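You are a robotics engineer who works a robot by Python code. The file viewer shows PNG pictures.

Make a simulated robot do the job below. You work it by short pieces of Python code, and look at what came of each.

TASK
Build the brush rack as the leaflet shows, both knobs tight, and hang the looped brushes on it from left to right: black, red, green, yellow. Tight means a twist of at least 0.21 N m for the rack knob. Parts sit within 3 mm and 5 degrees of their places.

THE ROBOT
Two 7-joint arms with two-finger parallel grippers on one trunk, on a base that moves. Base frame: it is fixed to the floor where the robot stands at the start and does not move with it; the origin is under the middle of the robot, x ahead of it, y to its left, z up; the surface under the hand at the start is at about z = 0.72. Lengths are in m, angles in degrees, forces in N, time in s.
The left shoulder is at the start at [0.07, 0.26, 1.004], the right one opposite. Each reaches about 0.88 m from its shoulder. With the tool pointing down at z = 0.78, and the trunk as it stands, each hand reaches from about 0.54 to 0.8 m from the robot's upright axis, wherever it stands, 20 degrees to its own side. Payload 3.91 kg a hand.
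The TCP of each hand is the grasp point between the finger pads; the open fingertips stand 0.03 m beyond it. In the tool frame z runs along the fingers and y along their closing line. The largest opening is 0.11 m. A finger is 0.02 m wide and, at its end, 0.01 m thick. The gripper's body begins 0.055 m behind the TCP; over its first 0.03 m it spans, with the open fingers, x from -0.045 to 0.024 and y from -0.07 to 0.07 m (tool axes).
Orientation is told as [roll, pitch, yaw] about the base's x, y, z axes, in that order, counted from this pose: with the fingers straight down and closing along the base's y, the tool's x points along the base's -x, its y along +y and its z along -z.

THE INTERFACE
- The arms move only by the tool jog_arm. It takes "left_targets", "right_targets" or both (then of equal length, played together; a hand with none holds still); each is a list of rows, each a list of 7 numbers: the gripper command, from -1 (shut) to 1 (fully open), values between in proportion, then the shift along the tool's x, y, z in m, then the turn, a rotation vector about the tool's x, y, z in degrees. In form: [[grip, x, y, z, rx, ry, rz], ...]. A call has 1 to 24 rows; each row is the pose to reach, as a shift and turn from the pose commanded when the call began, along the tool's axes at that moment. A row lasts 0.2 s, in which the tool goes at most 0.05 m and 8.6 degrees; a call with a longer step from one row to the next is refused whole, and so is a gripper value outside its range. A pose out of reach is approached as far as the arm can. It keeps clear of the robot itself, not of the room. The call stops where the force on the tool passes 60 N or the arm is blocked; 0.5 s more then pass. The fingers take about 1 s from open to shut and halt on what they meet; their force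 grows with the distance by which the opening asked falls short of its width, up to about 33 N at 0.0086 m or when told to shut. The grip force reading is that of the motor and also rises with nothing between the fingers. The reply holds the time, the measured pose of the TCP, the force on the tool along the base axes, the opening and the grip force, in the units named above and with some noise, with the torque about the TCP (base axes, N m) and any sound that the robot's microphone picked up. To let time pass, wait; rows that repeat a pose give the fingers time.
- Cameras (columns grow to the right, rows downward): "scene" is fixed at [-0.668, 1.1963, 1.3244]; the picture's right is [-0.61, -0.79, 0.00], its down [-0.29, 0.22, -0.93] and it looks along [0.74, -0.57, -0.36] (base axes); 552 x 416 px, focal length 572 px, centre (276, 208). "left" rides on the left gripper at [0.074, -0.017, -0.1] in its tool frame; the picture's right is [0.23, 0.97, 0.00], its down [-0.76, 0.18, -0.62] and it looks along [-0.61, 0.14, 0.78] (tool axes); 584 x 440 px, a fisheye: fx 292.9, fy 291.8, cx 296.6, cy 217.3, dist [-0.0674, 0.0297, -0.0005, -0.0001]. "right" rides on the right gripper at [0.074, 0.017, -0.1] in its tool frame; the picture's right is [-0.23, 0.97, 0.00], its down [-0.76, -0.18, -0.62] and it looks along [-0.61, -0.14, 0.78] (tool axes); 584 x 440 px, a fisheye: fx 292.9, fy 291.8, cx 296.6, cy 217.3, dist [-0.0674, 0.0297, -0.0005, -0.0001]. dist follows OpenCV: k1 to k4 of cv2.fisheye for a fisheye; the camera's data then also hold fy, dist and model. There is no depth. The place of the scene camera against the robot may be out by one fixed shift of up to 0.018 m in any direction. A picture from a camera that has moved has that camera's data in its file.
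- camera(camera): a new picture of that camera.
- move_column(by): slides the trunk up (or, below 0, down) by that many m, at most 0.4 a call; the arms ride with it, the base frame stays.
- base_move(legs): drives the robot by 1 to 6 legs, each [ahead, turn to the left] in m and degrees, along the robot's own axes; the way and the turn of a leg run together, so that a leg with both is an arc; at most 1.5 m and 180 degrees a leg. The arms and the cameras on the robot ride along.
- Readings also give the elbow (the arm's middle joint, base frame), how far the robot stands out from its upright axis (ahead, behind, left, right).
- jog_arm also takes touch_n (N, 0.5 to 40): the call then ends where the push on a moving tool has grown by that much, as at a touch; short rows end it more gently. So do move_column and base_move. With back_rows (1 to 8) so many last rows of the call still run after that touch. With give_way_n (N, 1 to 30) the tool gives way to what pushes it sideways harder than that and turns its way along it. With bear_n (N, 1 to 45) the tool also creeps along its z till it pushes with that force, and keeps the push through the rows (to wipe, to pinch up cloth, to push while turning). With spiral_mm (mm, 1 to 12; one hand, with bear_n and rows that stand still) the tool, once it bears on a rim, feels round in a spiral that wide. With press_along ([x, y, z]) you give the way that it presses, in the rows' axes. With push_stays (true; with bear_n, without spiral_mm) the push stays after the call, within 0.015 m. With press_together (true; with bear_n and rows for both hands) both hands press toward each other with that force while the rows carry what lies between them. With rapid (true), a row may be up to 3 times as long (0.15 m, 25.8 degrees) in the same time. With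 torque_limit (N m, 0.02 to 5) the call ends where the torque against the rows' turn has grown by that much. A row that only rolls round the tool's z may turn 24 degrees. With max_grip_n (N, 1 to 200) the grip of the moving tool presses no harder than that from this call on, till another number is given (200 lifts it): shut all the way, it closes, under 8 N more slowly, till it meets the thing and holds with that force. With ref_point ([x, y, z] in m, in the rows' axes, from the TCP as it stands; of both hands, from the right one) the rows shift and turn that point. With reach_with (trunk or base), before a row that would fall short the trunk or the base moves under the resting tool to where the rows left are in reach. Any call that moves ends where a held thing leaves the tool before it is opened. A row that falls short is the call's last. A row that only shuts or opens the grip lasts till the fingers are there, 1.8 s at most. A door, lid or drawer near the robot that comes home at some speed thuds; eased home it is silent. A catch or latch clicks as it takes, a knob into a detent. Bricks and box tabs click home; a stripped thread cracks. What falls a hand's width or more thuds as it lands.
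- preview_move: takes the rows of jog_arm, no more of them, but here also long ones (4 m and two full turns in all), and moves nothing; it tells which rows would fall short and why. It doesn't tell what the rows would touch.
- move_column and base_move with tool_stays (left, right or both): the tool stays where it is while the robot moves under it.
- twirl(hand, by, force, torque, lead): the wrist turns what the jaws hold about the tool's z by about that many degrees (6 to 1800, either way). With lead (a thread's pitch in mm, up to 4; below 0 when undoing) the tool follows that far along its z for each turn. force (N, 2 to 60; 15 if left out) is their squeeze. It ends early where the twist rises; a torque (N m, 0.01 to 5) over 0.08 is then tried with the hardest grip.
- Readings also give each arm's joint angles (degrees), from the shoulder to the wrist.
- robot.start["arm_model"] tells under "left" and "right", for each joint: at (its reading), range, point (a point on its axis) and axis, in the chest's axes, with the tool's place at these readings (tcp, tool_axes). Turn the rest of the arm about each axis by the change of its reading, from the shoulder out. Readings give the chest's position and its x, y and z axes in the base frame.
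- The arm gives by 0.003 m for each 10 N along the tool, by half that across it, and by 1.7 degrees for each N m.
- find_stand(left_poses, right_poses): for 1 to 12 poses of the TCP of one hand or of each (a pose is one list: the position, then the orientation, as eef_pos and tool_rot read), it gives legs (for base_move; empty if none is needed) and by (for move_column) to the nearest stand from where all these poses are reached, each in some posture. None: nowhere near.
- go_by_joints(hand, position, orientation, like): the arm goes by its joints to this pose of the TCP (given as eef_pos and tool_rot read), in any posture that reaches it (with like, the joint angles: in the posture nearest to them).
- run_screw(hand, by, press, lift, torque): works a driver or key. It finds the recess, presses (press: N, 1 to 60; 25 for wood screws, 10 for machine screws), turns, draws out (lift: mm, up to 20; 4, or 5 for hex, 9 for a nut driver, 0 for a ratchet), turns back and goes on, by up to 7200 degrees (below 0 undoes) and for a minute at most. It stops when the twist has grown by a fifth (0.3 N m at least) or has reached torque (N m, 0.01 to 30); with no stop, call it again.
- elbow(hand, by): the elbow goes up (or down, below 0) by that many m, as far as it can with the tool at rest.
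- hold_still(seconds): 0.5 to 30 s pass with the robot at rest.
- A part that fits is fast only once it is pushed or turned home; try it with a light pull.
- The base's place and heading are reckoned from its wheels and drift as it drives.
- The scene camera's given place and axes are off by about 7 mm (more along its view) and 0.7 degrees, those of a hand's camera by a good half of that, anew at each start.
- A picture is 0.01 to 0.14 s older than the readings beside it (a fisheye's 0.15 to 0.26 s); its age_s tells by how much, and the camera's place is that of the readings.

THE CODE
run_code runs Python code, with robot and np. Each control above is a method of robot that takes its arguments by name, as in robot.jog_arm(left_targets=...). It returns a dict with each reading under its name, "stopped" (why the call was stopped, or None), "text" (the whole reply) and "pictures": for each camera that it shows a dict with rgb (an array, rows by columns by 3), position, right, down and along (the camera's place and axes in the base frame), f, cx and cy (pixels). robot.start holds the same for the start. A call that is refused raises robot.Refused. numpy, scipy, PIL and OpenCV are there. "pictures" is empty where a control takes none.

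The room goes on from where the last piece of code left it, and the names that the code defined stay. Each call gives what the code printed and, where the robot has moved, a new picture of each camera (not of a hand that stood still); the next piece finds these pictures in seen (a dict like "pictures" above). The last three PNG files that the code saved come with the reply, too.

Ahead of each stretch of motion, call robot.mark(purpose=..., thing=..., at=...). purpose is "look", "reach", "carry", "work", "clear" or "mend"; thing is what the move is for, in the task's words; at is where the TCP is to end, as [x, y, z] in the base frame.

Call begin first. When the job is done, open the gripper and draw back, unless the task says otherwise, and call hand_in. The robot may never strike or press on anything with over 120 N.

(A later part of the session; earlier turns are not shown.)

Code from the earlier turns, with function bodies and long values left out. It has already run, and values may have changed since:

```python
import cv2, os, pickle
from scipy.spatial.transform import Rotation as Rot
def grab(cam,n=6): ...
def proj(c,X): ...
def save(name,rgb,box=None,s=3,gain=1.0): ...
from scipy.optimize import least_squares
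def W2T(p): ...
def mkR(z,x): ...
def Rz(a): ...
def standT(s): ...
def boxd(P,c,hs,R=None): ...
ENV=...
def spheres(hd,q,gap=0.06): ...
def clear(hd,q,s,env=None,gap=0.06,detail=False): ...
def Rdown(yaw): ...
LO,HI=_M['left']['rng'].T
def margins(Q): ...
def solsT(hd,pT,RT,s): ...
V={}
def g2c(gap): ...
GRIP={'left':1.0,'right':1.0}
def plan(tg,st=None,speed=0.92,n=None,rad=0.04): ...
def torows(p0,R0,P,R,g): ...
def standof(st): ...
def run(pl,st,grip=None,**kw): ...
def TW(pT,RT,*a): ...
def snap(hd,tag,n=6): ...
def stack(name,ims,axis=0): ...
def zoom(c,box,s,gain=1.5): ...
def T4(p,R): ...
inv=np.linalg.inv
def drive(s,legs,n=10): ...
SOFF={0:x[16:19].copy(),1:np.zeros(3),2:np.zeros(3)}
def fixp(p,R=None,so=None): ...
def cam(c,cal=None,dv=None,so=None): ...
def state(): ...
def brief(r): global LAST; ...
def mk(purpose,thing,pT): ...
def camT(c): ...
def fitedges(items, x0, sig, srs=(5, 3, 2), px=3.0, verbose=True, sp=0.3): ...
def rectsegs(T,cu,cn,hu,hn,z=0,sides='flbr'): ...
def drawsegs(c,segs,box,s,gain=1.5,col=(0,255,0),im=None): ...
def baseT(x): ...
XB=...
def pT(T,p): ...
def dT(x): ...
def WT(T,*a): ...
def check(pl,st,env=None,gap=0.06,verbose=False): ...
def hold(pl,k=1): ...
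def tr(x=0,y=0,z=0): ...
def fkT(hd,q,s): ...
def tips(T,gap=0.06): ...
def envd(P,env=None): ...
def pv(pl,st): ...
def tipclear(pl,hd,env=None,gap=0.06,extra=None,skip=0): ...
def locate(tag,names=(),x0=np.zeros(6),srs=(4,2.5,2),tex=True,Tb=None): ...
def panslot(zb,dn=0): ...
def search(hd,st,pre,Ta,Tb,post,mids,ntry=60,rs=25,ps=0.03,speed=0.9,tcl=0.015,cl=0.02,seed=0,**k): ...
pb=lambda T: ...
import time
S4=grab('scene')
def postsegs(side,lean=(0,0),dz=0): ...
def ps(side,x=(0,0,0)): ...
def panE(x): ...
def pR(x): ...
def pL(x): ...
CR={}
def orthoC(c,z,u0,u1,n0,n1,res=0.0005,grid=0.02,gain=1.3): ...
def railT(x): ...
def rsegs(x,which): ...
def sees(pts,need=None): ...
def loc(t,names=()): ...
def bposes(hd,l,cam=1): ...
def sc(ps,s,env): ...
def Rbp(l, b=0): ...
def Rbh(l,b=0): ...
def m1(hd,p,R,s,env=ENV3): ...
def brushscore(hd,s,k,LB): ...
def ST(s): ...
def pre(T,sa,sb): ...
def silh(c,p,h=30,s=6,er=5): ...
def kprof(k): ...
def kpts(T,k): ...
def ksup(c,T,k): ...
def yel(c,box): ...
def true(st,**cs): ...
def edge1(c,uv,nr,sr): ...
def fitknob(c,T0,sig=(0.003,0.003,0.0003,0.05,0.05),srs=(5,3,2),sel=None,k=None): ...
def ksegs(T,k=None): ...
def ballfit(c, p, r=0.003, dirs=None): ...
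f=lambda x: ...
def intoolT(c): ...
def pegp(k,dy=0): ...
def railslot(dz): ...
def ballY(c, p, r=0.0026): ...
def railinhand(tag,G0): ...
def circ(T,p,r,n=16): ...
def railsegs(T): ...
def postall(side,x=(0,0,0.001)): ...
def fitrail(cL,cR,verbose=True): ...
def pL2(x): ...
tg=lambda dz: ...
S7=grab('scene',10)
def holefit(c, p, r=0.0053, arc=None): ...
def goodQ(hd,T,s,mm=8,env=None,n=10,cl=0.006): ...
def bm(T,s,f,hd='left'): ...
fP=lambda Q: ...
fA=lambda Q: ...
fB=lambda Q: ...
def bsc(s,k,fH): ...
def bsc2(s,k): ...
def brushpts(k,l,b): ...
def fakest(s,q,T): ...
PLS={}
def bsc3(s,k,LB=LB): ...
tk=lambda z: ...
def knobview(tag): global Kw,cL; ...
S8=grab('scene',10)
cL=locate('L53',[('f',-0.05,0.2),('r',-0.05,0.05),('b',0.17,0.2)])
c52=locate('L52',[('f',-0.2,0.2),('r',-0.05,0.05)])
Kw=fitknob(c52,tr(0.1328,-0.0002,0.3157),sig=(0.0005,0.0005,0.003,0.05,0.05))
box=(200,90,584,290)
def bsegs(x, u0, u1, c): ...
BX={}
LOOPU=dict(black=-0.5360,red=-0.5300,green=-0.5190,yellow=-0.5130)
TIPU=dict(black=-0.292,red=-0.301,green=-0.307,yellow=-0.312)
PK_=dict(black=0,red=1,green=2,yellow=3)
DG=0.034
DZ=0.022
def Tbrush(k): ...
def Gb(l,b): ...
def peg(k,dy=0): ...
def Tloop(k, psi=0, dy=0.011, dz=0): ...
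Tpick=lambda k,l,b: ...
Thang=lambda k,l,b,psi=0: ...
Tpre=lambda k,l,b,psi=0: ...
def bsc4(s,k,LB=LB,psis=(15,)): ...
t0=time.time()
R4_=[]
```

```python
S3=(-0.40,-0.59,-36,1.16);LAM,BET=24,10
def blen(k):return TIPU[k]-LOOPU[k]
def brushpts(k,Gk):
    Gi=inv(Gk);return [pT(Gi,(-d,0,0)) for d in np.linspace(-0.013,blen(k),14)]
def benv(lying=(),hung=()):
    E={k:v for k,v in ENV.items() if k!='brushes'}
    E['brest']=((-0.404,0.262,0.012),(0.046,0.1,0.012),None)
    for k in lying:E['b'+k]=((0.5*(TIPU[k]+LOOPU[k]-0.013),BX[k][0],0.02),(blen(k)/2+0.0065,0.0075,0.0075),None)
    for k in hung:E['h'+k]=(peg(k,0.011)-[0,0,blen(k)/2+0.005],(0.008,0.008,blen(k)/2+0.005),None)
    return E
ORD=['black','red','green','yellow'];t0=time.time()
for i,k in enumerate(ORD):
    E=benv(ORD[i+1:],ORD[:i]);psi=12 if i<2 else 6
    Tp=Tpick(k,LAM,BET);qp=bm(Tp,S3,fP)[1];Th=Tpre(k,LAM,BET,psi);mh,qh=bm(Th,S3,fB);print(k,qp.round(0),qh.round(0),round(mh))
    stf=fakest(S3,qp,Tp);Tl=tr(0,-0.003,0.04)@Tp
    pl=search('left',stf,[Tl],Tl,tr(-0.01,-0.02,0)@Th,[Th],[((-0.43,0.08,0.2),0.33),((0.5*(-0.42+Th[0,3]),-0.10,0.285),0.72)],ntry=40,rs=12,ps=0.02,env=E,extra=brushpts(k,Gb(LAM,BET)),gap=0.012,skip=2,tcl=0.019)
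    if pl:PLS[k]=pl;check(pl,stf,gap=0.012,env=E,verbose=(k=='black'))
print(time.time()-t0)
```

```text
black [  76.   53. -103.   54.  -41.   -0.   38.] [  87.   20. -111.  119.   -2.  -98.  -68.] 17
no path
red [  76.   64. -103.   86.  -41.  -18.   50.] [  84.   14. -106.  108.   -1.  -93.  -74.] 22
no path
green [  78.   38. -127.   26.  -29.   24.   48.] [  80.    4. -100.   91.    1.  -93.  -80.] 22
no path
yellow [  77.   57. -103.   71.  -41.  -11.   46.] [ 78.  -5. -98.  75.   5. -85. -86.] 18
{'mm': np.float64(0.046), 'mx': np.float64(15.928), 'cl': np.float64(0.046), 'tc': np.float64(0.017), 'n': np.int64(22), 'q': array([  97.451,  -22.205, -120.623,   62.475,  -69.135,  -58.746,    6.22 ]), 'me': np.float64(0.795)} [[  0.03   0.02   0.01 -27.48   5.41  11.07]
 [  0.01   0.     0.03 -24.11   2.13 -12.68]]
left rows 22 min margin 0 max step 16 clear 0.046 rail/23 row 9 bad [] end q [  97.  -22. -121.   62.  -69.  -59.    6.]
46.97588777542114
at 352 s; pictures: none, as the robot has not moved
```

```python
def nearQ(T,s,f,qref,w=np.array([1,1,1,1,1,0.3,0.3])):
    Q=solsT('left',T[:3,3],T[:3,:3],s);Q=Q[f(Q)];c=(((Q-qref)*w)**2).sum(1)+40*np.clip(18-margins(Q),0,None)**2;return Q[c.argmin()]
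for i,k in enumerate(ORD):
    E=benv(ORD[i+1:],ORD[:i]);psi=14 if i<2 else 8
    Tp=Tpick(k,LAM,BET);qp=bm(Tp,S3,fP)[1];Th=Tpre(k,LAM,BET,psi);qh=nearQ(Th,S3,fB,np.array([85,10,-105,100,-10,-90,-70.]))
    Tl=tr(0,-0.03,0.1)@Tp;ql=nearQ(Tl,S3,fP,qp);bp=np.array(brushpts(k,Gb(LAM,BET)));print(k,ql.round(0),qh.round(0))
    for t in np.linspace(0,1,7):
        q=ql+(qh-ql)*t;T=fkT('left',q,S3);P_=bp@T[:3,:3].T+T[:3,3];print('   ',T[:3,3].round(2),T[:3,2].round(2),'tip',P_[-1].round(2),'%.3f %s'%envd(P_,E),'%.3f %s/%d'%clear('left',q,S3,E,0.012))
```

```text
black [  88.   62. -101.   73.  -54.   -8.   44.] [  86.   22. -107.  120.  -13.  -95.  -62.]
    [-0.51  0.25  0.14] [ 0.18  0.4  -0.9 ] tip [-0.29  0.26  0.12] 0.094 byellow 0.137 byellow/27
    [-0.41  0.24  0.15] [ 0.22  0.56 -0.8 ] tip [-0.21  0.18  0.09] 0.054 leaf 0.135 bred/11
    [-0.31  0.21  0.17] [ 0.31  0.67 -0.67] tip [-0.16  0.11  0.05] 0.031 leaf 0.129 leafb/23
    [-0.22  0.16  0.2 ] [ 0.42  0.74 -0.52] tip [-0.12  0.07  0.03] 0.012 base 0.059 rail/24
    [-0.16  0.09  0.22] [ 0.51  0.77 -0.38] tip [-0.09  0.02  0.03] -0.003 base -0.015 postL/23
    [-0.12  0.01  0.25] [ 0.58  0.77 -0.26] tip [-0.08 -0.01  0.04] -0.001 panel 0.003 postL/27
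    [-0.11 -0.07  0.28] [ 0.61  0.77 -0.17] tip [-0.1  -0.05  0.06] 0.017 pegs 0.068 pegs/27
red [ 86.  71. -96. 101. -60. -20.  59.] [  84.   15. -104.  109.   -9.  -91.  -68.]
    [-0.5   0.15  0.14] [ 0.18  0.4  -0.9 ] tip [-0.3   0.15  0.12] 0.097 brest 0.156 brest/27
    [-0.4   0.16  0.15] [ 0.28  0.55 -0.79] tip [-0.22  0.1   0.1 ] 0.084 base 0.148 rest/11
    [-0.3   0.15  0.18] [ 0.39  0.65 -0.66] tip [-0.15  0.05  0.08] 0.036 postL 0.109 rail/24
    [-0.21  0.11  0.2 ] [ 0.49  0.71 -0.51] tip [-0.1   0.02  0.06] 0.011 panel 0.029 rail/24
    [-0.14  0.06  0.23] [ 0.56  0.74 -0.37] tip [-0.07 -0.01  0.06] -0.003 panel -0.018 postL/25
    [-0.08 -0.    0.25] [ 0.6   0.76 -0.25] tip [-0.04 -0.03  0.06] 0.010 panel 0.000 hblack/28
    [-0.05 -0.07  0.28] [ 0.61  0.77 -0.17] tip [-0.03 -0.05  0.08] 0.017 pegs 0.047 pegs/13
green [  97.   51. -125.   57.  -42.    9.   48.] [ 80.   5. -98.  92.  -7. -91. -74.]
    [-0.49  0.3   0.14] [ 0.18  0.4  -0.9 ] tip [-0.31  0.3   0.12] 0.096 brest 0.125 wall/25
    [-0.37  0.3   0.15] [ 0.23  0.56 -0.8 ] tip [-0.21  0.24  0.09] 0.049 leafb 0.128 byellow/11
    [-0.25  0.26  0.16] [ 0.34  0.68 -0.65] tip [-0.12  0.18  0.06] 0.018 leaf 0.053 leafb/23
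    [-0.14  0.2   0.18] [ 0.44  0.75 -0.49] tip [-0.05  0.12  0.04] -0.000 leafb 0.014 rail/8
    [-0.06  0.12  0.21] [ 0.52  0.78 -0.34] tip [-0.    0.07  0.04] 0.024 base -0.033 postL/9
    [-0.    0.02  0.25] [ 0.55  0.81 -0.23] tip [0.03 0.01 0.07] 0.008 panel -0.013 hblack/14
    [ 0.02 -0.07  0.28] [ 0.53  0.83 -0.17] tip [ 0.03 -0.06  0.09] 0.017 pegs 0.050 pegs/13
yellow [ 88.  64. -99.  88. -57. -15.  53.] [ 80.  -4. -97.  76.  -8. -84. -74.]
    [-0.48  0.2   0.14] [ 0.18  0.4  -0.9 ] tip [-0.31  0.21  0.12] 0.097 brest 0.145 brest/27
    [-0.37  0.22  0.15] [ 0.25  0.56 -0.79] tip [-0.21  0.17  0.11] 0.051 leaf 0.142 brest/13
    [-0.25  0.21  0.17] [ 0.35  0.67 -0.65] tip [-0.12  0.13  0.09] 0.020 leaf 0.093 leafb/23
    [-0.14  0.17  0.2 ] [ 0.43  0.74 -0.51] tip [-0.04  0.1   0.07] 0.031 leafb -0.008 rail/8
    [-0.04  0.1   0.23] [ 0.5   0.79 -0.36] tip [0.02 0.06 0.07] 0.039 base -0.020 hblack/9
    [0.03 0.02 0.25] [ 0.53  0.81 -0.25] tip [0.07 0.01 0.08] 0.004 panel -0.009 hgreen/28
    [ 0.08 -0.07  0.28] [ 0.53  0.83 -0.17] tip [ 0.09 -0.06  0.1 ] 0.017 pegs 0.050 pegs/13
at 352 s; pictures: none, as the robot has not moved
```

```python
def jpath(q0,q1,s,E,extra=None,gap=0.012,tcl=0.03,cl=0.03,c0=None,n=12,verbose=True,hd='left'):
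    ts=np.linspace(0,1,n+1)[:,None];Bz=lambda x:(1-ts)**3*q0+3*ts*(1-ts)**2*x[:7]+3*ts**2*(1-ts)*x[7:]+ts**3*q1
    t_,Rs=standT(s);tp=tips(np.eye(4),gap);ex=tp if extra is None else np.r_[tp,np.array(extra)]
    def dist(q):
        S_=spheres(hd,q,gap);Pw=t_+S_[:,:3]@Rs.T;T=fkT(hd,q,s);P_=ex@T[:3,:3].T+T[:3,3];A_=np.r_[Pw,P_];r_=np.r_[S_[:,3],np.zeros(len(P_))]
        d=np.min([boxd(A_,*v) for v in E.values()],0)-r_;dc=(boxd(S_[2:,:3],(0.035,0,-0.035),(0.092,0.17,0.13))-S_[2:,3]).min()
        return min(d[:len(S_)].min(),dc),d[len(S_):].min(),T
    e0,e1=dist(q0),dist(q1);ramp=np.minimum(ts[:,0],1-ts[:,0])/0.25
    need=[np.minimum(c,np.minimum(e0[i]+c*ts[:,0]/0.25,e1[i]+c*(1-ts[:,0])/0.25)) for i,c in enumerate((cl,tcl))]
    def f(x):
        Q=Bz(x);D=[dist(q) for q in Q];Ts=[d[2] for d in D];r=[]
        dp=np.diff([T[:3,3] for T in Ts],axis=0)/0.05;dr=np.array([Rot.from_matrix(a[:3,:3].T@b[:3,:3]).as_rotvec(degrees=True) for a,b in zip(Ts[:-1],Ts[1:])])/8.6
        r=[dp.ravel(),dr.ravel(),np.diff(Q,axis=0).ravel()/22,np.clip(need[0]-[d[0] for d in D],0,None)*400,np.clip(need[1]-[d[1] for d in D],0,None)*400,np.clip(16-np.minimum(Q-LO,HI-Q),0,None).ravel()*0.3,
           np.clip(np.abs(Q[:,4])-25,0,None)*np.exp(-((Q[:,5]+90)/25)**2)*0.1]
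        return np.concatenate(r)
    x0=np.r_[q0+(q1-q0)/3,q0+(q1-q0)*2/3] if c0 is None else c0
    so=least_squares(f,x0,diff_step=None,x_scale=10,max_nfev=25);Q=Bz(so.x);D=[dist(q) for q in Q]
    if verbose:print('  cost %.1f arm %.3f tips %.3f'%(so.cost,min(d[0] for d in D[1:-1]),min(d[1] for d in D[1:-1])))
    return Q,[d[2] for d in D]
t0=time.time();JP={}
for i,k in enumerate(ORD):
    E=benv(ORD[i+1:],ORD[:i]);psi=14 if i<2 else 8
    Tp=Tpick(k,LAM,BET);qp=bm(Tp,S3,fP)[1];Th=Tpre(k,LAM,BET,psi);qh=nearQ(Th,S3,fB,np.array([85,10,-105,100,-10,-90,-70.]))
    Tl=tr(0,-0.006,0.04)@Tp;ql=nearQ(Tl,S3,fP,qp);bp=brushpts(k,Gb(LAM,BET));print(k,ql.round(0),qh.round(0))
    c0=np.r_[ql+(qh-ql)*0.3+[5,10,10,35,0,0,0],ql+(qh-ql)*0.75+[0,12,0,25,0,-8,0]]
    Q,Ts=jpath(ql,qh,S3,E,bp,c0=c0);JP[k]=(Q,Ts)
    stf=fakest(S3,qp,Tp);pl,_=plan({'left':[WT(Tl,0.02)]+[WT(T,0.03) for T in Ts[1:]]},stf);check(pl,stf,gap=0.012,env=E,verbose=(k=='black'));tipclear(pl,'left',E,0.012,bp,skip=1)
    if k=='black':print(Q.round(0),np.array([T[:3,3] for T in Ts]).round(2))
print(time.time()-t0)
```

```text
black [  82.   56. -103.   61.  -45.   -3.   40.] [  86.   22. -107.  120.  -13.  -95.  -62.]
  cost 38.2 arm 0.080 tips 0.022
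    0 [  78.   55. -102.   57.  -43.   -2.   39.] 0.054 byellow 27
    1 [  81.   57. -102.   65.  -45.   -4.   38.] 0.077 byellow 27
    2 [  82.   59. -103.   73.  -44.   -7.   35.] 0.081 bred 27
    3 [  82.   60. -103.   80.  -42.  -10.   32.] 0.085 bred 27
    4 [  83.   61. -104.   87.  -40.  -14.   28.] 0.090 bred 27
    5 [  83.   62. -104.   93.  -37.  -19.   23.] 0.100 brest 27
    6 [  83.   62. -105.   99.  -35.  -23.   19.] 0.106 rest 11
    7 [  83.   62. -106.  105.  -32.  -29.   14.] 0.109 rest 11
    8 [  83.   61. -106.  110.  -29.  -35.    8.] 0.113 rest 11
    9 [  83.   60. -107.  116.  -26.  -42.    2.] 0.118 rest 11
    10 [  83.   59. -107.  122.  -22.  -49.   -5.] 0.123 rail 23
    11 [  82.   58. -107.  127.  -19.  -57.  -12.] 0.117 rail 25
    12 [  82.   55. -107.  131.  -18.  -66.  -19.] 0.107 rail 25
    13 [  85.   51. -110.  135.  -21.  -74.  -20.] 0.106 rail 25
    14 [  90.   46. -121.  136.   -2.  -81.  -37.] 0.108 rail 25
    15 [  90.   42. -122.  137.   -1.  -87.  -43.] 0.110 rail 25
    16 [  90.   37. -121.  135.   -1.  -92.  -49.] 0.101 rail 28
    17 [  91.   31. -120.  132.   -1.  -95.  -55.] 0.088 rail 27
    18 [  90.   25. -118.  126.   -0.  -96.  -61.] 0.076 rail 27
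    19 [  90.   22. -116.  122.   -0.  -96.  -65.] 0.069 rail 13
    20 [  90.   20. -115.  120.   -0.  -95.  -67.] 0.068 pegs 27
left rows 21 min margin 7 max step 19 clear 0.054 byellow/27 row 0 bad [] end q [  90.   20. -115.  120.   -0.  -95.  -67.]
  tips 0.007 brL row 7
[[  82.   56. -103.   61.  -45.   -3.   40.]
 [  81.   59. -102.   74.  -44.   -7.   34.]
 [  82.   61. -102.   87.  -40.  -14.   27.]
 [  83.   62. -105.   99.  -35.  -24.   18.]
 [  85.   61. -108.  110.  -28.  -35.    8.]
 [  86.   59. -112.  120.  -21.  -46.   -2.]
 [  88.   56. -116.  127.  -14.  -58.  -13.]
 [  89.   52. -119.  133.   -8.  -69.  -23.]
 [  90.   48. -122.  136.   -4.  -79.  -33.]
 [  91.   42. -122.  137.   -1.  -87.  -43.]
 [  90.   36. -120.  135.   -2.  -93.  -51.]
 [  88.   29. -115.  129.   -5.  -96.  -57.]
 [  86.   22. -107.  120.  -13.  -95.  -62.]] [[-0.51  0.27  0.08]
 [-0.47  0.23  0.09]
 [-0.42  0.19  0.1 ]
 [-0.38  0.15  0.11]
 [-0.34  0.1   0.13]
 [-0.31  0.06  0.15]
 [-0.29  0.02  0.18]
 [-0.28 -0.01  0.2 ]
 [-0.27 -0.03  0.21]
 [-0.26 -0.05  0.23]
 [-0.22 -0.06  0.24]
 [-0.18 -0.06  0.25]
 [-0.11 -0.07  0.28]]
red [ 79.  67. -99.  91. -49. -19.  52.] [  84.   15. -104.  109.   -9.  -91.  -68.]
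  cost 430.5 arm 0.027 tips -0.006
left rows 21 min margin 21 max step 8 clear 0.026 rail/25 row 13 bad [] end q [ 79.  13. -90. 107. -46. -92. -44.]
  tips -0.007 postL row 15
green [  86.   43. -125.   39.  -35.   17.   46.] [ 80.   5. -98.  92.  -7. -91. -74.]
  cost 47.0 arm 0.073 tips 0.027
left rows 29 min margin 16 max step 15 clear 0.050 pegs/13 row 28 bad [] end q [ 80.   4. -94.  92. -23. -91. -62.]
  tips 0.015 hred row 25
yellow [  81.   60. -102.   77.  -47.  -12.   48.] [ 80.  -4. -97.  76.  -8. -84. -74.]
  cost 380.3 arm -0.011 tips 0.011
left rows 33 min margin 18 max step 11 clear -0.036 postL/9 row 24 bad [] end q [ 81.  -5. -97.  76. -17. -83. -66.]
  tips -0.007 hgreen row 26
34.53602719306946
at 352 s; pictures: none, as the robot has not moved
```

```python
def solid(E,hung=False):
    E={k:v for k,v in E.items() if k in('table','wall','leaf','leafb','brest','rest','base') or (k[0]=='b' and k[1:] in ORD)}
    E['rack']=((-0.003,0.03,0.175),(0.19,0.069,0.175),baseT(XB)[:3,:3]);return E
def carry(k,s,E,qp,Tp,Th,Gk,c0=None,verbose=True,n=16):
    qh=nearQ(Th,s,fB,np.array([88,10,-110,100,-3,-90,-70.]));Tl=tr(0,-0.006,0.04)@Tp;ql=nearQ(Tl,s,fP,qp);bp=brushpts(k,Gk)
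    if c0 is None:c0=np.r_[[80,75,-100,115,-45,-25,20],[95,45,-125,150,0,-85,-35]].astype(float)
    Q,Ts=jpath(ql,qh,s,solid(E),bp,c0=c0,n=n,verbose=verbose,tcl=0.028);return Q,Ts,Tl,bp
t0=time.time()
for S3 in((-0.40,-0.59,-36,1.16),(-0.42,-0.61,-38,1.16)):
  print(S3)
  for i,k in enumerate(ORD):
    E=benv(ORD[i+1:],ORD[:i]);psi=14 if i<2 else 8;Tp=Tpick(k,LAM,BET);mp,qp=bm(Tp,S3,fP)
    if qp is None:print(k,'no pick');continue
    print(k,round(mp),qp.round(0));Q,Ts,Tl,bp=carry(k,S3,E,qp,Tp,Tpre(k,LAM,BET,psi),Gb(LAM,BET));JP[k]=(Q,Ts)
    stf=fakest(S3,qp,Tp);pl,_=plan({'left':[WT(Tl,0.02)]+[WT(T,0.03) for T in Ts[1:]]},stf);check(pl,stf,gap=0.012,env=E);tipclear(pl,'left',E,0.012,bp,skip=1)
print(time.time()-t0)
```

```text
(-0.4, -0.59, -36, 1.16)
black 43 [  76.   53. -103.   54.  -41.   -0.   38.]
  cost 33.8 arm 0.024 tips 0.006
left rows 24 min margin 10 max step 10 clear 0.052 rail/27 row 20 bad [] end q [ 82.  22. -99. 120. -24. -96. -58.]
  tips -0.005 rail row 20
red 43 [  76.   64. -103.   86.  -41.  -18.   50.]
  cost 28.1 arm 0.044 tips 0.015
left rows 27 min margin 14 max step 14 clear 0.047 pegs/13 row 26 bad [] end q [  84.   15. -103.  108.  -11.  -91.  -67.]
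  tips 0.017 pegs row 25
green 20 [  78.   38. -127.   26.  -29.   24.   48.]
  cost 41.7 arm 0.045 tips 0.009
left rows 29 min margin 7 max step 15 clear 0.049 pegs/13 row 26 bad [] end q [  81.    4. -105.   92.   18.  -91.  -93.]
  tips 0.013 hred row 26
yellow 43 [  77.   57. -103.   71.  -41.  -11.   46.]
  cost 34.5 arm 0.037 tips 0.008
left rows 27 min margin 13 max step 12 clear 0.045 hblack/13 row 23 bad [] end q [ 85.  -8. -98.  72. -42. -81. -41.]
  tips 0.013 hgreen row 24
(-0.42, -0.61, -38, 1.16)
black 43 [  75.   51. -102.   46.  -41.    2.   36.]
  cost 26.1 arm 0.056 tips 0.009
left rows 23 min margin 12 max step 16 clear 0.054 byellow/27 row 0 bad [] end q [  88.   23. -111.  117.   -5.  -92.  -66.]
  tips 0.008 table row 17
red 43 [  76.   63. -104.   82.  -41.  -16.   50.]
  cost 19.0 arm 0.047 tips 0.014
left rows 21 min margin 11 max step 10 clear 0.047 pegs/13 row 20 bad [] end q [  84.   16. -101.  104.  -21.  -88.  -59.]
  tips 0.017 pegs row 20
green no pick
yellow 43 [  77.   56. -104.   66.  -41.   -8.   46.]
  cost 26.9 arm 0.032 tips 0.011
left rows 22 min margin 12 max step 10 clear 0.047 pegs/10 row 17 bad [] end q [  91.  -11. -108.   64.  -51.  -70.  -23.]
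  tips 0.016 hgreen row 18
68.9654381275177
at 352 s; pictures: none, as the robot has not moved
```

```python
st=true(state(),left=cL);s2=standof(st);print(np.round(s2,3))
def legsfor(x):return [(x[0],x[1]),(x[2],x[3])]
tgt=np.array([-0.40,-0.585,-36])
def f(x):
    e=drive(s2,legsfor(x),30)[-1];return np.r_[(np.array(e[:2])-tgt[:2])*1000,(e[2]-tgt[2])*5]
so=least_squares(f,[-0.2,-90,-0.22,80],x_scale=[0.01,1,0.01,1]);print('two arcs',so.x.round(3),f(so.x).round(2))
def legs3(x):return [(-0.08,x[0]),(x[1],0),(-0.08,x[2])]
def f3(x):
    e=drive(s2,legs3(x),30)[-1];return np.r_[(np.array(e[:2])-tgt[:2])*1000,(e[2]-tgt[2])*5]
so3=least_squares(f3,[-65,-0.25,50],x_scale=[1,0.01,1]);LEG=[(round(float(a),3),round(float(b),1)) for a,b in legs3(so3.x)];print(LEG)
Tup=tr(0,0,0.055)@cL['T']@dT([0,0,0,0,0,-18]);pl,_=plan({'left':[WT(tr(0,0,0.025)@cL['T'],0.02),WT(Tup)]},st);qe=check(pl,st,gap=0.042)
E=dict(ENV);E['table2']=((-1.3,0.05,-0.36),(0.46,0.45,0.36),None)
for s_ in drive(s2,LEG,4):print(np.round(s_[:3],2),'L %.3f %s/%d'%clear('left',qe['left'],s_,E,0.042),'%.3f %s'%envd(tips(fkT('left',qe['left'],s_),0.042),E),'| R %.3f %s/%d'%clear('right',st['right']['q'],s_,E))
```

```text
[ -0.008  -0.531 -22.815   1.16 ]
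two arcs [  -0.173 -110.256   -0.281   97.071] [ 0. -0. -0.]
[(-0.08, -71.0), (-0.259, 0.0), (-0.08, 57.8)]
left rows 4 min margin 9 max step 5 clear 0.067 knobR/27 row 0 bad [] end q [ 131.    2. -118.   79.  -75.   45.  -98.]
[ -0.02  -0.55 -40.56] L 0.163 chest/2 0.135 rail | R 0.091 rwall/3
[ -0.03  -0.56 -58.31] L 0.163 chest/2 0.289 rail | R 0.129 rwall/14
[ -0.05  -0.57 -76.06] L 0.163 chest/2 0.234 rwall | R 0.189 rwall/12
[ -0.07  -0.57 -93.81] L 0.163 chest/2 0.218 rwall | R 0.286 rwall/11
[ -0.14  -0.57 -93.81] L 0.163 chest/2 0.283 rwall | R 0.291 chest/2
[ -0.2   -0.56 -93.81] L 0.163 chest/2 0.347 rwall | R 0.291 chest/2
[ -0.27  -0.56 -93.81] L 0.163 chest/2 0.412 rwall | R 0.291 chest/2
[ -0.33  -0.55 -93.81] L 0.163 chest/2 0.477 rwall | R 0.291 chest/2
[ -0.35  -0.55 -79.36] L 0.163 chest/2 0.348 pegs | R 0.291 chest/2
[ -0.37  -0.56 -64.91] L 0.163 chest/2 0.215 pegs | R 0.291 chest/2
[ -0.39  -0.57 -50.46] L 0.163 chest/2 0.128 pegs | R 0.291 chest/2
[ -0.4   -0.59 -36.01] L 0.117 knobL/27 0.073 knobL | R 0.291 chest/2
at 352 s; pictures: none, as the robot has not moved
```

```python
if pv(pl,st):
    mk('clear','second rack knob',Tup[:3,3]);r=run(pl,st)
    if r['stopped'] is None and W2T(fixp(r['left_eef_pos']))[2]>0.40:
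        e=drive(s2,LEG)[-1];mk('reach','black brush',fkT('left',qe['left'],e)[:3,3])
        r=robot.base_move(legs=[list(l) for l in LEG]);STAND_ID=5;SOFF[5]=SOFF[4].copy();brief(r)
        snap('left','L54');snap('right','R54');print(standof(state()))
        save('a.png',V['L54']['rgb'],s=2,gain=1.4);save('b.png',V['R54']['rgb'],s=2,gain=1.4)
```

```text
preview: every row is in reach
t=353.0 stopped=None
  L T[0.1325 0.003  0.4106] gap 0.0002 gf 18.5 F[ 0.5 -0.6  0.3] M[-0.   -0.01  0.  ] q[ 133.    2. -121.   81.  -70.   47.  -96.]
  R T[ 0.4372 -0.2082  0.39  ] gap 0.0404 gf 0.1 F[-0.4  0.6  0.1] M[-0.01  0.01  0.03] q[ 133.   58. -112.  116.  -61.   34.   84.] 
  chest z 1.161 []
t=360.6 stopped=None
  L T[-0.1563 -0.0987  0.4112] gap 0.0002 gf 18.1 F[ 0.3 -0.2  0. ] M[ 0.01 -0.01  0.  ] q[ 133.    2. -121.   81.  -70.   47.  -96.]
  R T[ 0.0987 -0.3695  0.3911] gap 0.0404 gf 0.1 F[0.2 0.2 0.5] M[-0.02 -0.01  0.01] q[ 133.   58. -112.  116.  -61.   34.   84.] 
  chest z 1.161 []
(np.float64(-0.40704592495787423), np.float64(-0.5896165733340685), np.float64(-35.214855844421336), np.float64(1.1614))
at 361 s; pictures: scene, right, left, a.png, b.png
```

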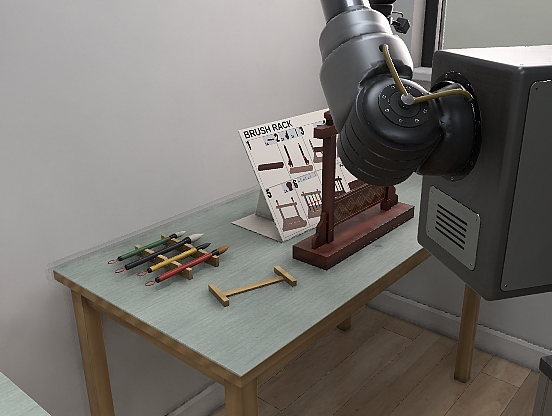

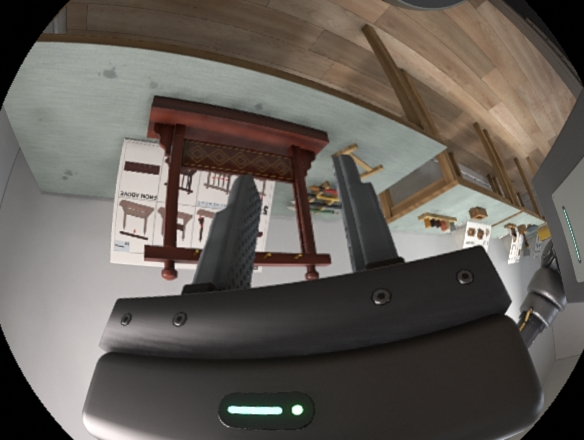

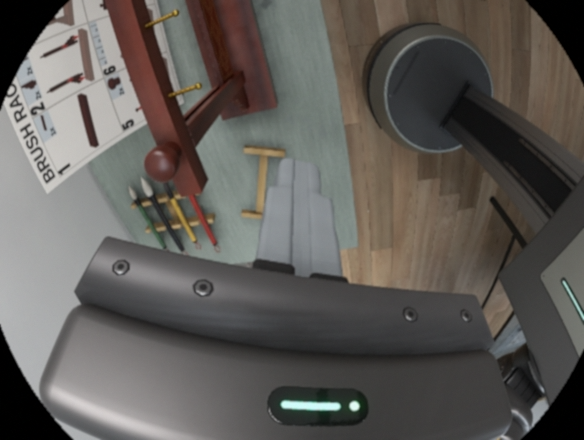

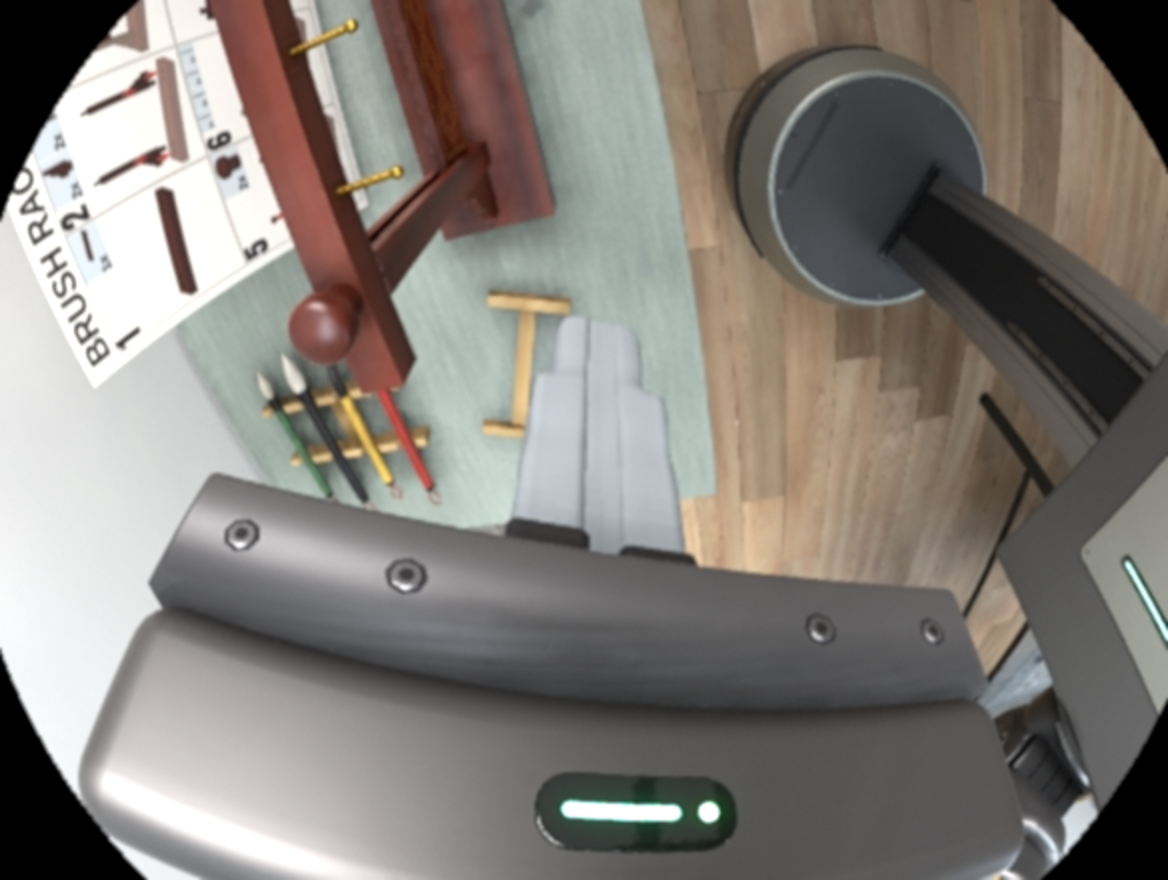

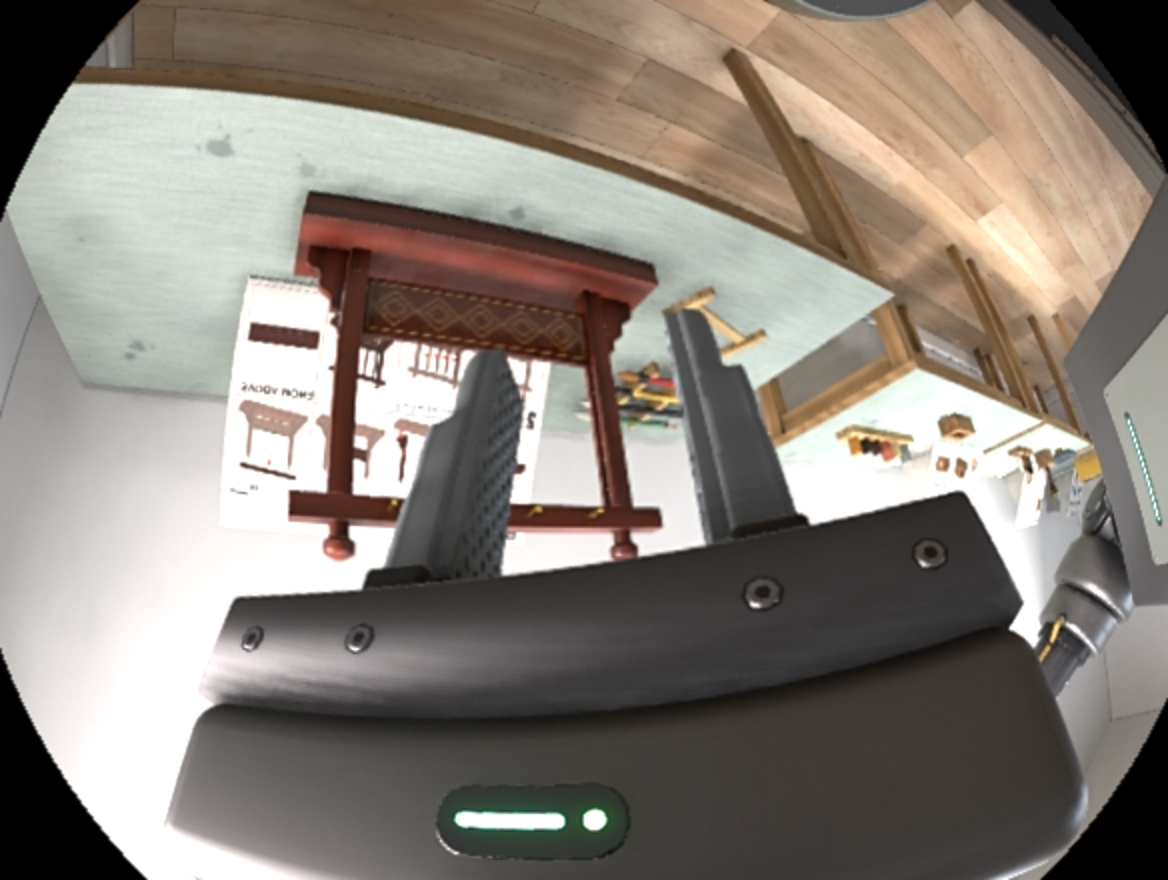

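```python
GRIP['left']=-1.
S9=grab('scene',12)
def shift(a,b,box):
    g=lambda im:np.sqrt(im['rgb'][box[1]:box[3],box[0]:box[2]].mean(2)).astype(np.float32)
    A_,B_=g(a),g(b);A_=cv2.GaussianBlur(A_,(0,0),0.8);B_=cv2.GaussianBlur(B_,(0,0),0.8)
    _,M=cv2.findTransformECC(A_,B_,np.eye(2,3,dtype=np.float32),cv2.MOTION_TRANSLATION,(3,100,1e-6),None,1);return M[:,2].round(3)
for nm,box in dict(baseL=(288,240,335,272),baseR=(375,212,418,232),knobL=(312,106,331,142),rest=(205,262,300,308)).items():print(nm,shift(S8,S9,box),shift(S7,S8,box),shift(S4,S7,box))
box=(285,90,425,275);stack('a.png',[zoom(S8,box,5,1.4),zoom(S9,box,5,1.4)],1)
cL=loc('L54');cR=loc('R54')
# the lift as it was commanded
P_,R_=pl['left'];print([(round(W2T(p)[2]-0.357,4),round(float(Rot.from_matrix(R_[0].T@r_).as_rotvec(degrees=True)[2]),1)) for p,r_ in zip(P_,R_)])
```

```text
baseL [0.023 0.041] [ 0.049 -0.019] [0.003 0.011]
baseR [-0.032 -0.013] [0.018 0.03 ] [-0.034  0.005]
knobL [-0.017  0.035] [-0.274 -0.31 ] [-5.009  8.114]
rest [0.007 0.017] [-0.004 -0.016] [-0.012  0.018]
L54 {'leaf': 18} tex only [ 3.37 -0.53 -0.59 -0.18 -0.1  -0.2 ] all [ 3.37 -0.53 -0.59 -0.18 -0.1  -0.2 ] res tex 0.60 edge -1.00
R54 {'leaf': 19} tex only [ 0.73  2.93 -0.78  0.04  0.03 -0.13] all [ 0.73  2.93 -0.78  0.04  0.03 -0.13] res tex 0.91 edge -1.00
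[(np.float64(0.0233), 0.0), (np.float64(0.0385), -7.3), (np.float64(0.0507), -14.6), (np.float64(0.055), -17.1)]
at 361 s; pictures: a.png
```

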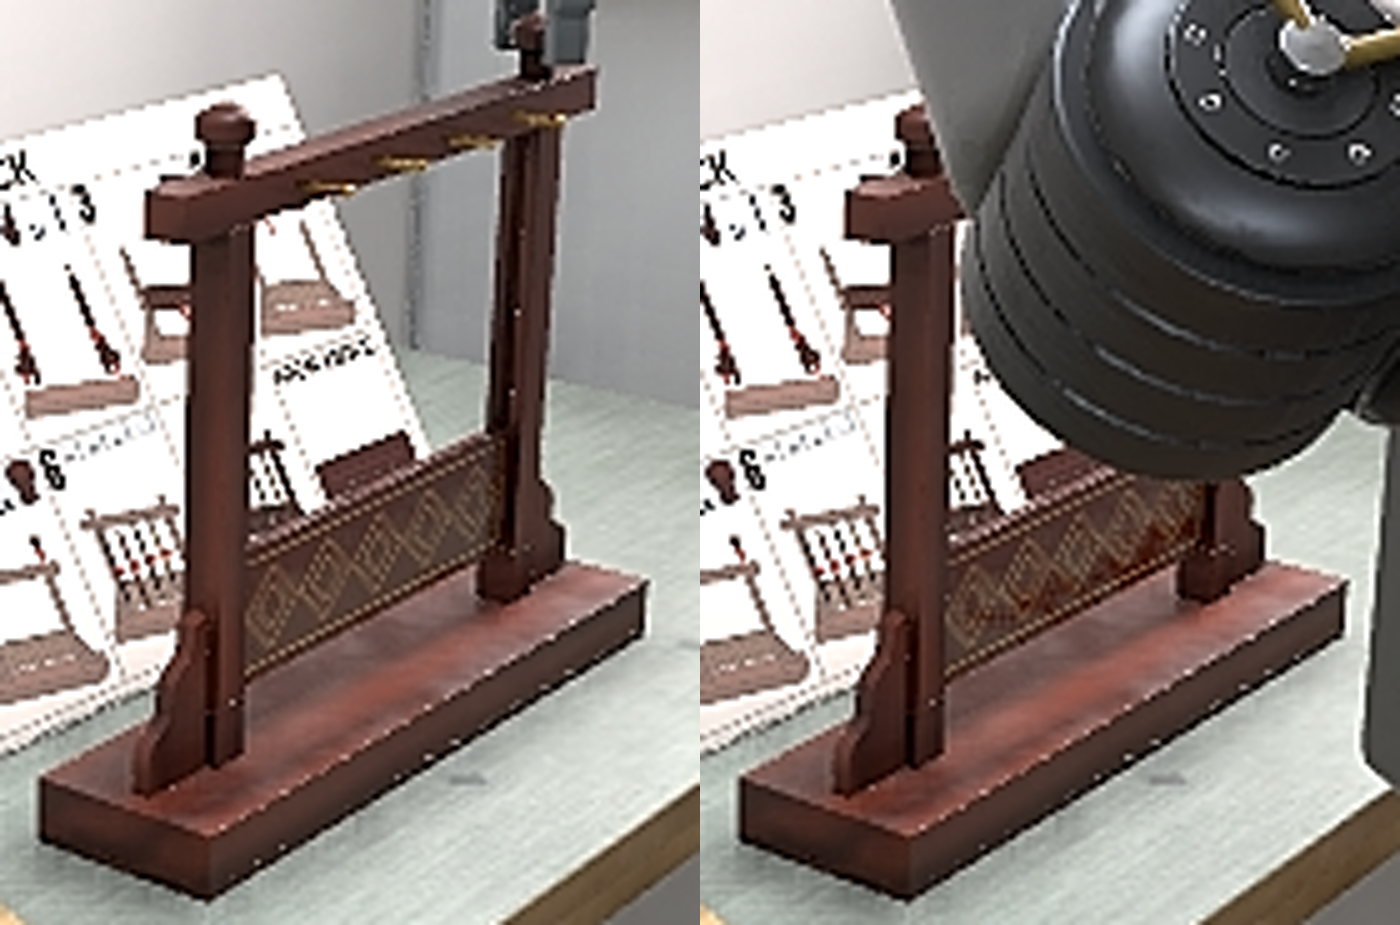

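```python
for nm,box in dict(postR=(378,190,402,214),postLtop=(313,126,332,150),postLmid=(318,160,338,200),postLlow=(309,208,337,250)).items():print(nm,'after lift',shift(S8,S9,box),'| during both twirls',shift(S7,S8,box))
box=(372,180,412,222);d=lambda a,b:np.clip(128+4*(a['rgb']-b['rgb']),0,255)
stack('a.png',[zoom(S7,box,10,2),zoom(S8,box,10,2),zoom(S9,box,10,2)],1)
# coarse alignment of the new stand from the pegs, knob and base corners
Tb=baseT(XB);pts=[(pT(railslot(0.0008),pegp(0)),(198.2,85.8)),(pT(railslot(0.0008),pegp(1)),(175.3,12.3)),(pT(Tb,(-XB[4],XB[5],0)),(222.3,119.5)),(pT(Tb,(-XB[4],-XB[5],0)),(274,107))]
def fo(so):
    c=camT(cam('L54',so=np.array(so)));return np.concatenate([proj(c,p)-uv for p,uv in pts])
so=least_squares(lambda x:np.r_[fo(x),(x-SOFF[4])/[0.02,0.02,0.02]],SOFF[5],x_scale=[0.01,0.01,0.01]);print(SOFF[4],so.x,fo(so.x).round(1));SOFF[5]=so.x
cL=loc('L54',[('f',-0.2,-0.05),('l',-0.05,0.05)]);cR=loc('R54',[('f',-0.2,0.2),('F',-0.2,0.2),('r',-0.05,0.05)])
```

```text
postR after lift [-0.032 -0.139] | during both twirls [0.117 0.001]
postLtop after lift [-0.017  0.006] | during both twirls [0.296 0.035]
postLmid after lift [-0.015  0.028] | during both twirls [ 0.212 -0.025]
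postLlow after lift [-0.01  -0.008] | during both twirls [0.097 0.03 ]
[ 0.0072 -0.0018 -0.0003] [ 0.0113 -0.0141  0.0093] [-0.8 -0.8  0.4  0.4 -1.1  0.4  1.8  0.5]
L54 {'leaf': 148, 'table': 54} tex only [ 1.52  0.14 -0.83  0.05  0.1   0.7 ] all [ 1.74 -0.11 -1.05  0.09  0.09  0.74] res tex 0.06 edge 0.16
R54 {'leaf': 166, 'table': 185} tex only [ 7.86  4.68 -1.18  0.11  0.17  0.6 ] all [ 7.98  4.82 -1.29  0.12  0.17  0.61] res tex 0.10 edge 0.11
at 361 s; pictures: a.png
```

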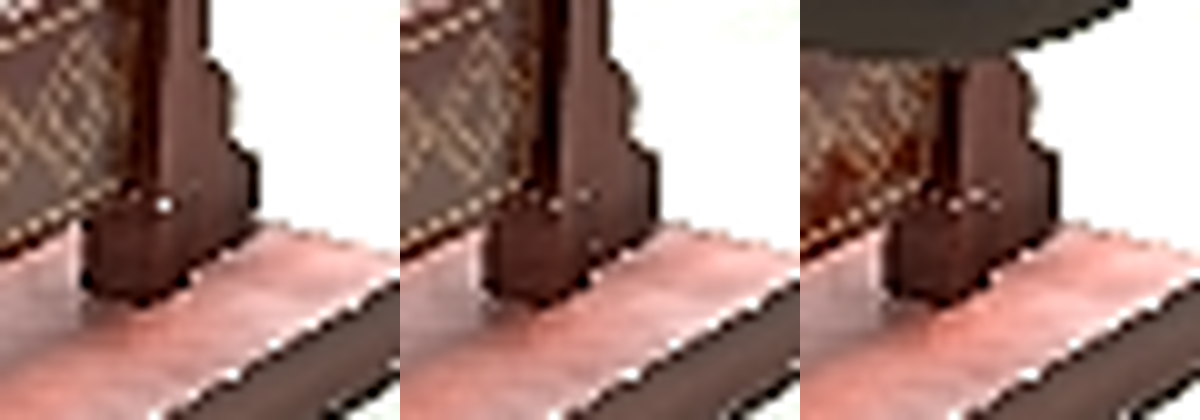

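```python
def fo(so):
    r=[]
    for t,c,bias in(('L54',cL,(-0.001,0.003)),('R54',cR,(-0.002,0.002))):
        T=camT(cam(t,so=np.array(so)))['T'];r+=list((T[:2,3]-c['T'][:2,3]-bias)/0.002)+[Rot.from_matrix(T[:3,:3]@c['T'][:3,:3].T).as_rotvec(degrees=True)[2]/0.12]
    return np.array(r)
so=least_squares(fo,SOFF[5],x_scale=[0.01,0.01,0.01]);SOFF[5]=so.x;print(so.x,fo(so.x).round(1))
cL=loc('L54',[('f',-0.2,-0.05),('l',-0.05,0.05)])
st=true(state(),left=cL);S3=standof(st);print(np.round(S3,3))
for k in ORD:
    print(k,[(l,b,round(bm(Tpick(k,l,b),S3,fP)[0]),round(bm(Tpre(k,l,b,12),S3,fB)[0]),round(bm(Thang(k,l,b,12),S3,fB)[0])) for l,b in((24,10),(28,3),(27,8),(20,15))])
```

```text
[ 0.0112 -0.0115 -0.0029] [-0.8 -0.7  0.3  0.8  0.7 -0.7]
L54 {'leaf': 145, 'table': 62} tex only [-2.02  1.8  -0.98  0.06  0.14  0.06] all [-2.18  1.11 -0.84  0.1   0.1   0.07] res tex 0.07 edge 0.16
[ -0.398  -0.587 -35.368   1.161]
black [(24, 10, 43, 17, 23), (28, 3, 42, 17, 22), (27, 8, 44, 20, 25), (20, 15, 43, 14, 20)]
red [(24, 10, 43, 22, 27), (28, 3, 39, 23, 27), (27, 8, 42, 24, 30), (20, 15, 43, 19, 24)]
green [(24, 10, 22, 28, 31), (28, 3, 30, 26, 28), (27, 8, 30, 29, 31), (20, 15, -1, 24, 29)]
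yellow [(24, 10, 43, 21, 22), (28, 3, 39, 20, 22), (27, 8, 42, 22, 24), (20, 15, 44, 19, 20)]
at 361 s; pictures: none, as the robot has not moved
```

```python
LAM,BET=25,7;k='black';E=benv(ORD,())
Tp=Tpick(k,LAM,BET);Hv=Tp@tr(0,0,-0.036)
yaw0=np.degrees(np.arctan2(cL['T'][0,0],-cL['T'][1,0]));print(yaw0)
wp=[TW((-0.24,-0.04,0.41),Rdown(yaw0+55),0.15),TW((-0.38,0.07,0.33),Rdown(yaw0+120),0.15),WT(tr(0.02,-0.01,0)@Tp@tr(0,0,-0.13)@dT([0,0,0,0,0,30]),0.1),WT(Hv)]
pl,_=plan({'left':wp},st,speed=0.97);pl=hold(pl);check(pl,st,env=E,gap=0.022);tipclear(pl,'left',E,0.022);n=len(pl['left'][0])
if pv(pl,st):
    mk('reach','black brush',Tp[:3,3]);r=run(pl,st,grip={'left':np.interp(np.arange(n),[0,6],[g2c(0.008),g2c(0.022)])})
    snap('left','L55');save('a.png',V['L55']['rgb'],s=2,gain=1.4)
```

```text
64.50542338384349
left rows 28 min margin 8 max step 7 clear 0.066 byellow/27 row 26 bad [] end q [  91.   54. -124.   67.  -37.   -2.   52.]
  tips 0.020 byellow row 26
preview: left hand would fall short: row 21, 22, 23, 24 (row 21: joint 3, 7 at its end (1 is at the shoulder); short by 0.012 m and 146.0 degrees; another posture of the arm reaches the last pose; with reach_with the robot looks for a place from which the rows are in reach)
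at 361 s; pictures: scene
```

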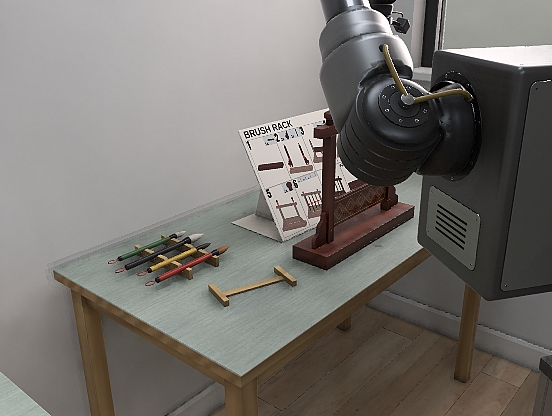

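```python
def unwrap(rows):
    rows=np.array(rows,float);prev=np.zeros(3)
    for r_ in rows:
        v=r_[4:7];a=np.linalg.norm(v)
        if a>1e-6:
            alt=v*(a-360)/a
            if np.linalg.norm(alt-prev)<np.linalg.norm(v-prev):r_[4:7]=alt
        prev=r_[4:7].copy()
    return rows.tolist()
def pv(pl,st,quiet=False):
    kw={}
    for hd,(P,R) in pl.items():
        idx=np.unique(np.linspace(0,len(P)-1,min(24,len(P))).round().astype(int))
        kw[hd+'_targets']=unwrap(torows(st[hd]['p'],st[hd]['R'],P[idx],R[idx],[GRIP[hd]]*len(idx)))
    t=robot.preview_move(**kw)['text']
    if not quiet:print('preview:',t)
    return t.strip()=='every row is in reach'
_brief=brief
def brief(r):
    _brief(r)
    # keep the stored grip honest after controls that open the fingers by themselves
    for hd in('left','right'):
        if 'fingers rolled' in r['text'] and hd=='left':GRIP[hd]=g2c(r[hd+'_finger_gap'])
if pv(pl,st):
    mk('reach','black brush',Tp[:3,3]);r=run(pl,st,grip={'left':np.interp(np.arange(n),[0,6],[g2c(0.008),g2c(0.022)])})
    snap('left','L55');save('a.png',V['L55']['rgb'],s=2,gain=1.4)
```

```text
preview: every row is in reach
t=368.1 stopped=None
  L T[-0.5114  0.2688  0.072 ] gap 0.0222 gf 0.1 F[0.4 0.  0.4] M[0.01 0.01 0.  ] q[  86.   55. -115.   64.  -41.   -4.   46.]
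  R T[ 0.1076 -0.3677  0.3912] gap 0.0404 gf 0.1 F[-0.3 -0.2  0.1] M[-0.02  0.03 -0.02] q[ 132.   58. -112.  116.  -61.   34.   84.] 
  chest z 1.162 []
at 368 s; pictures: scene, left, a.png
```

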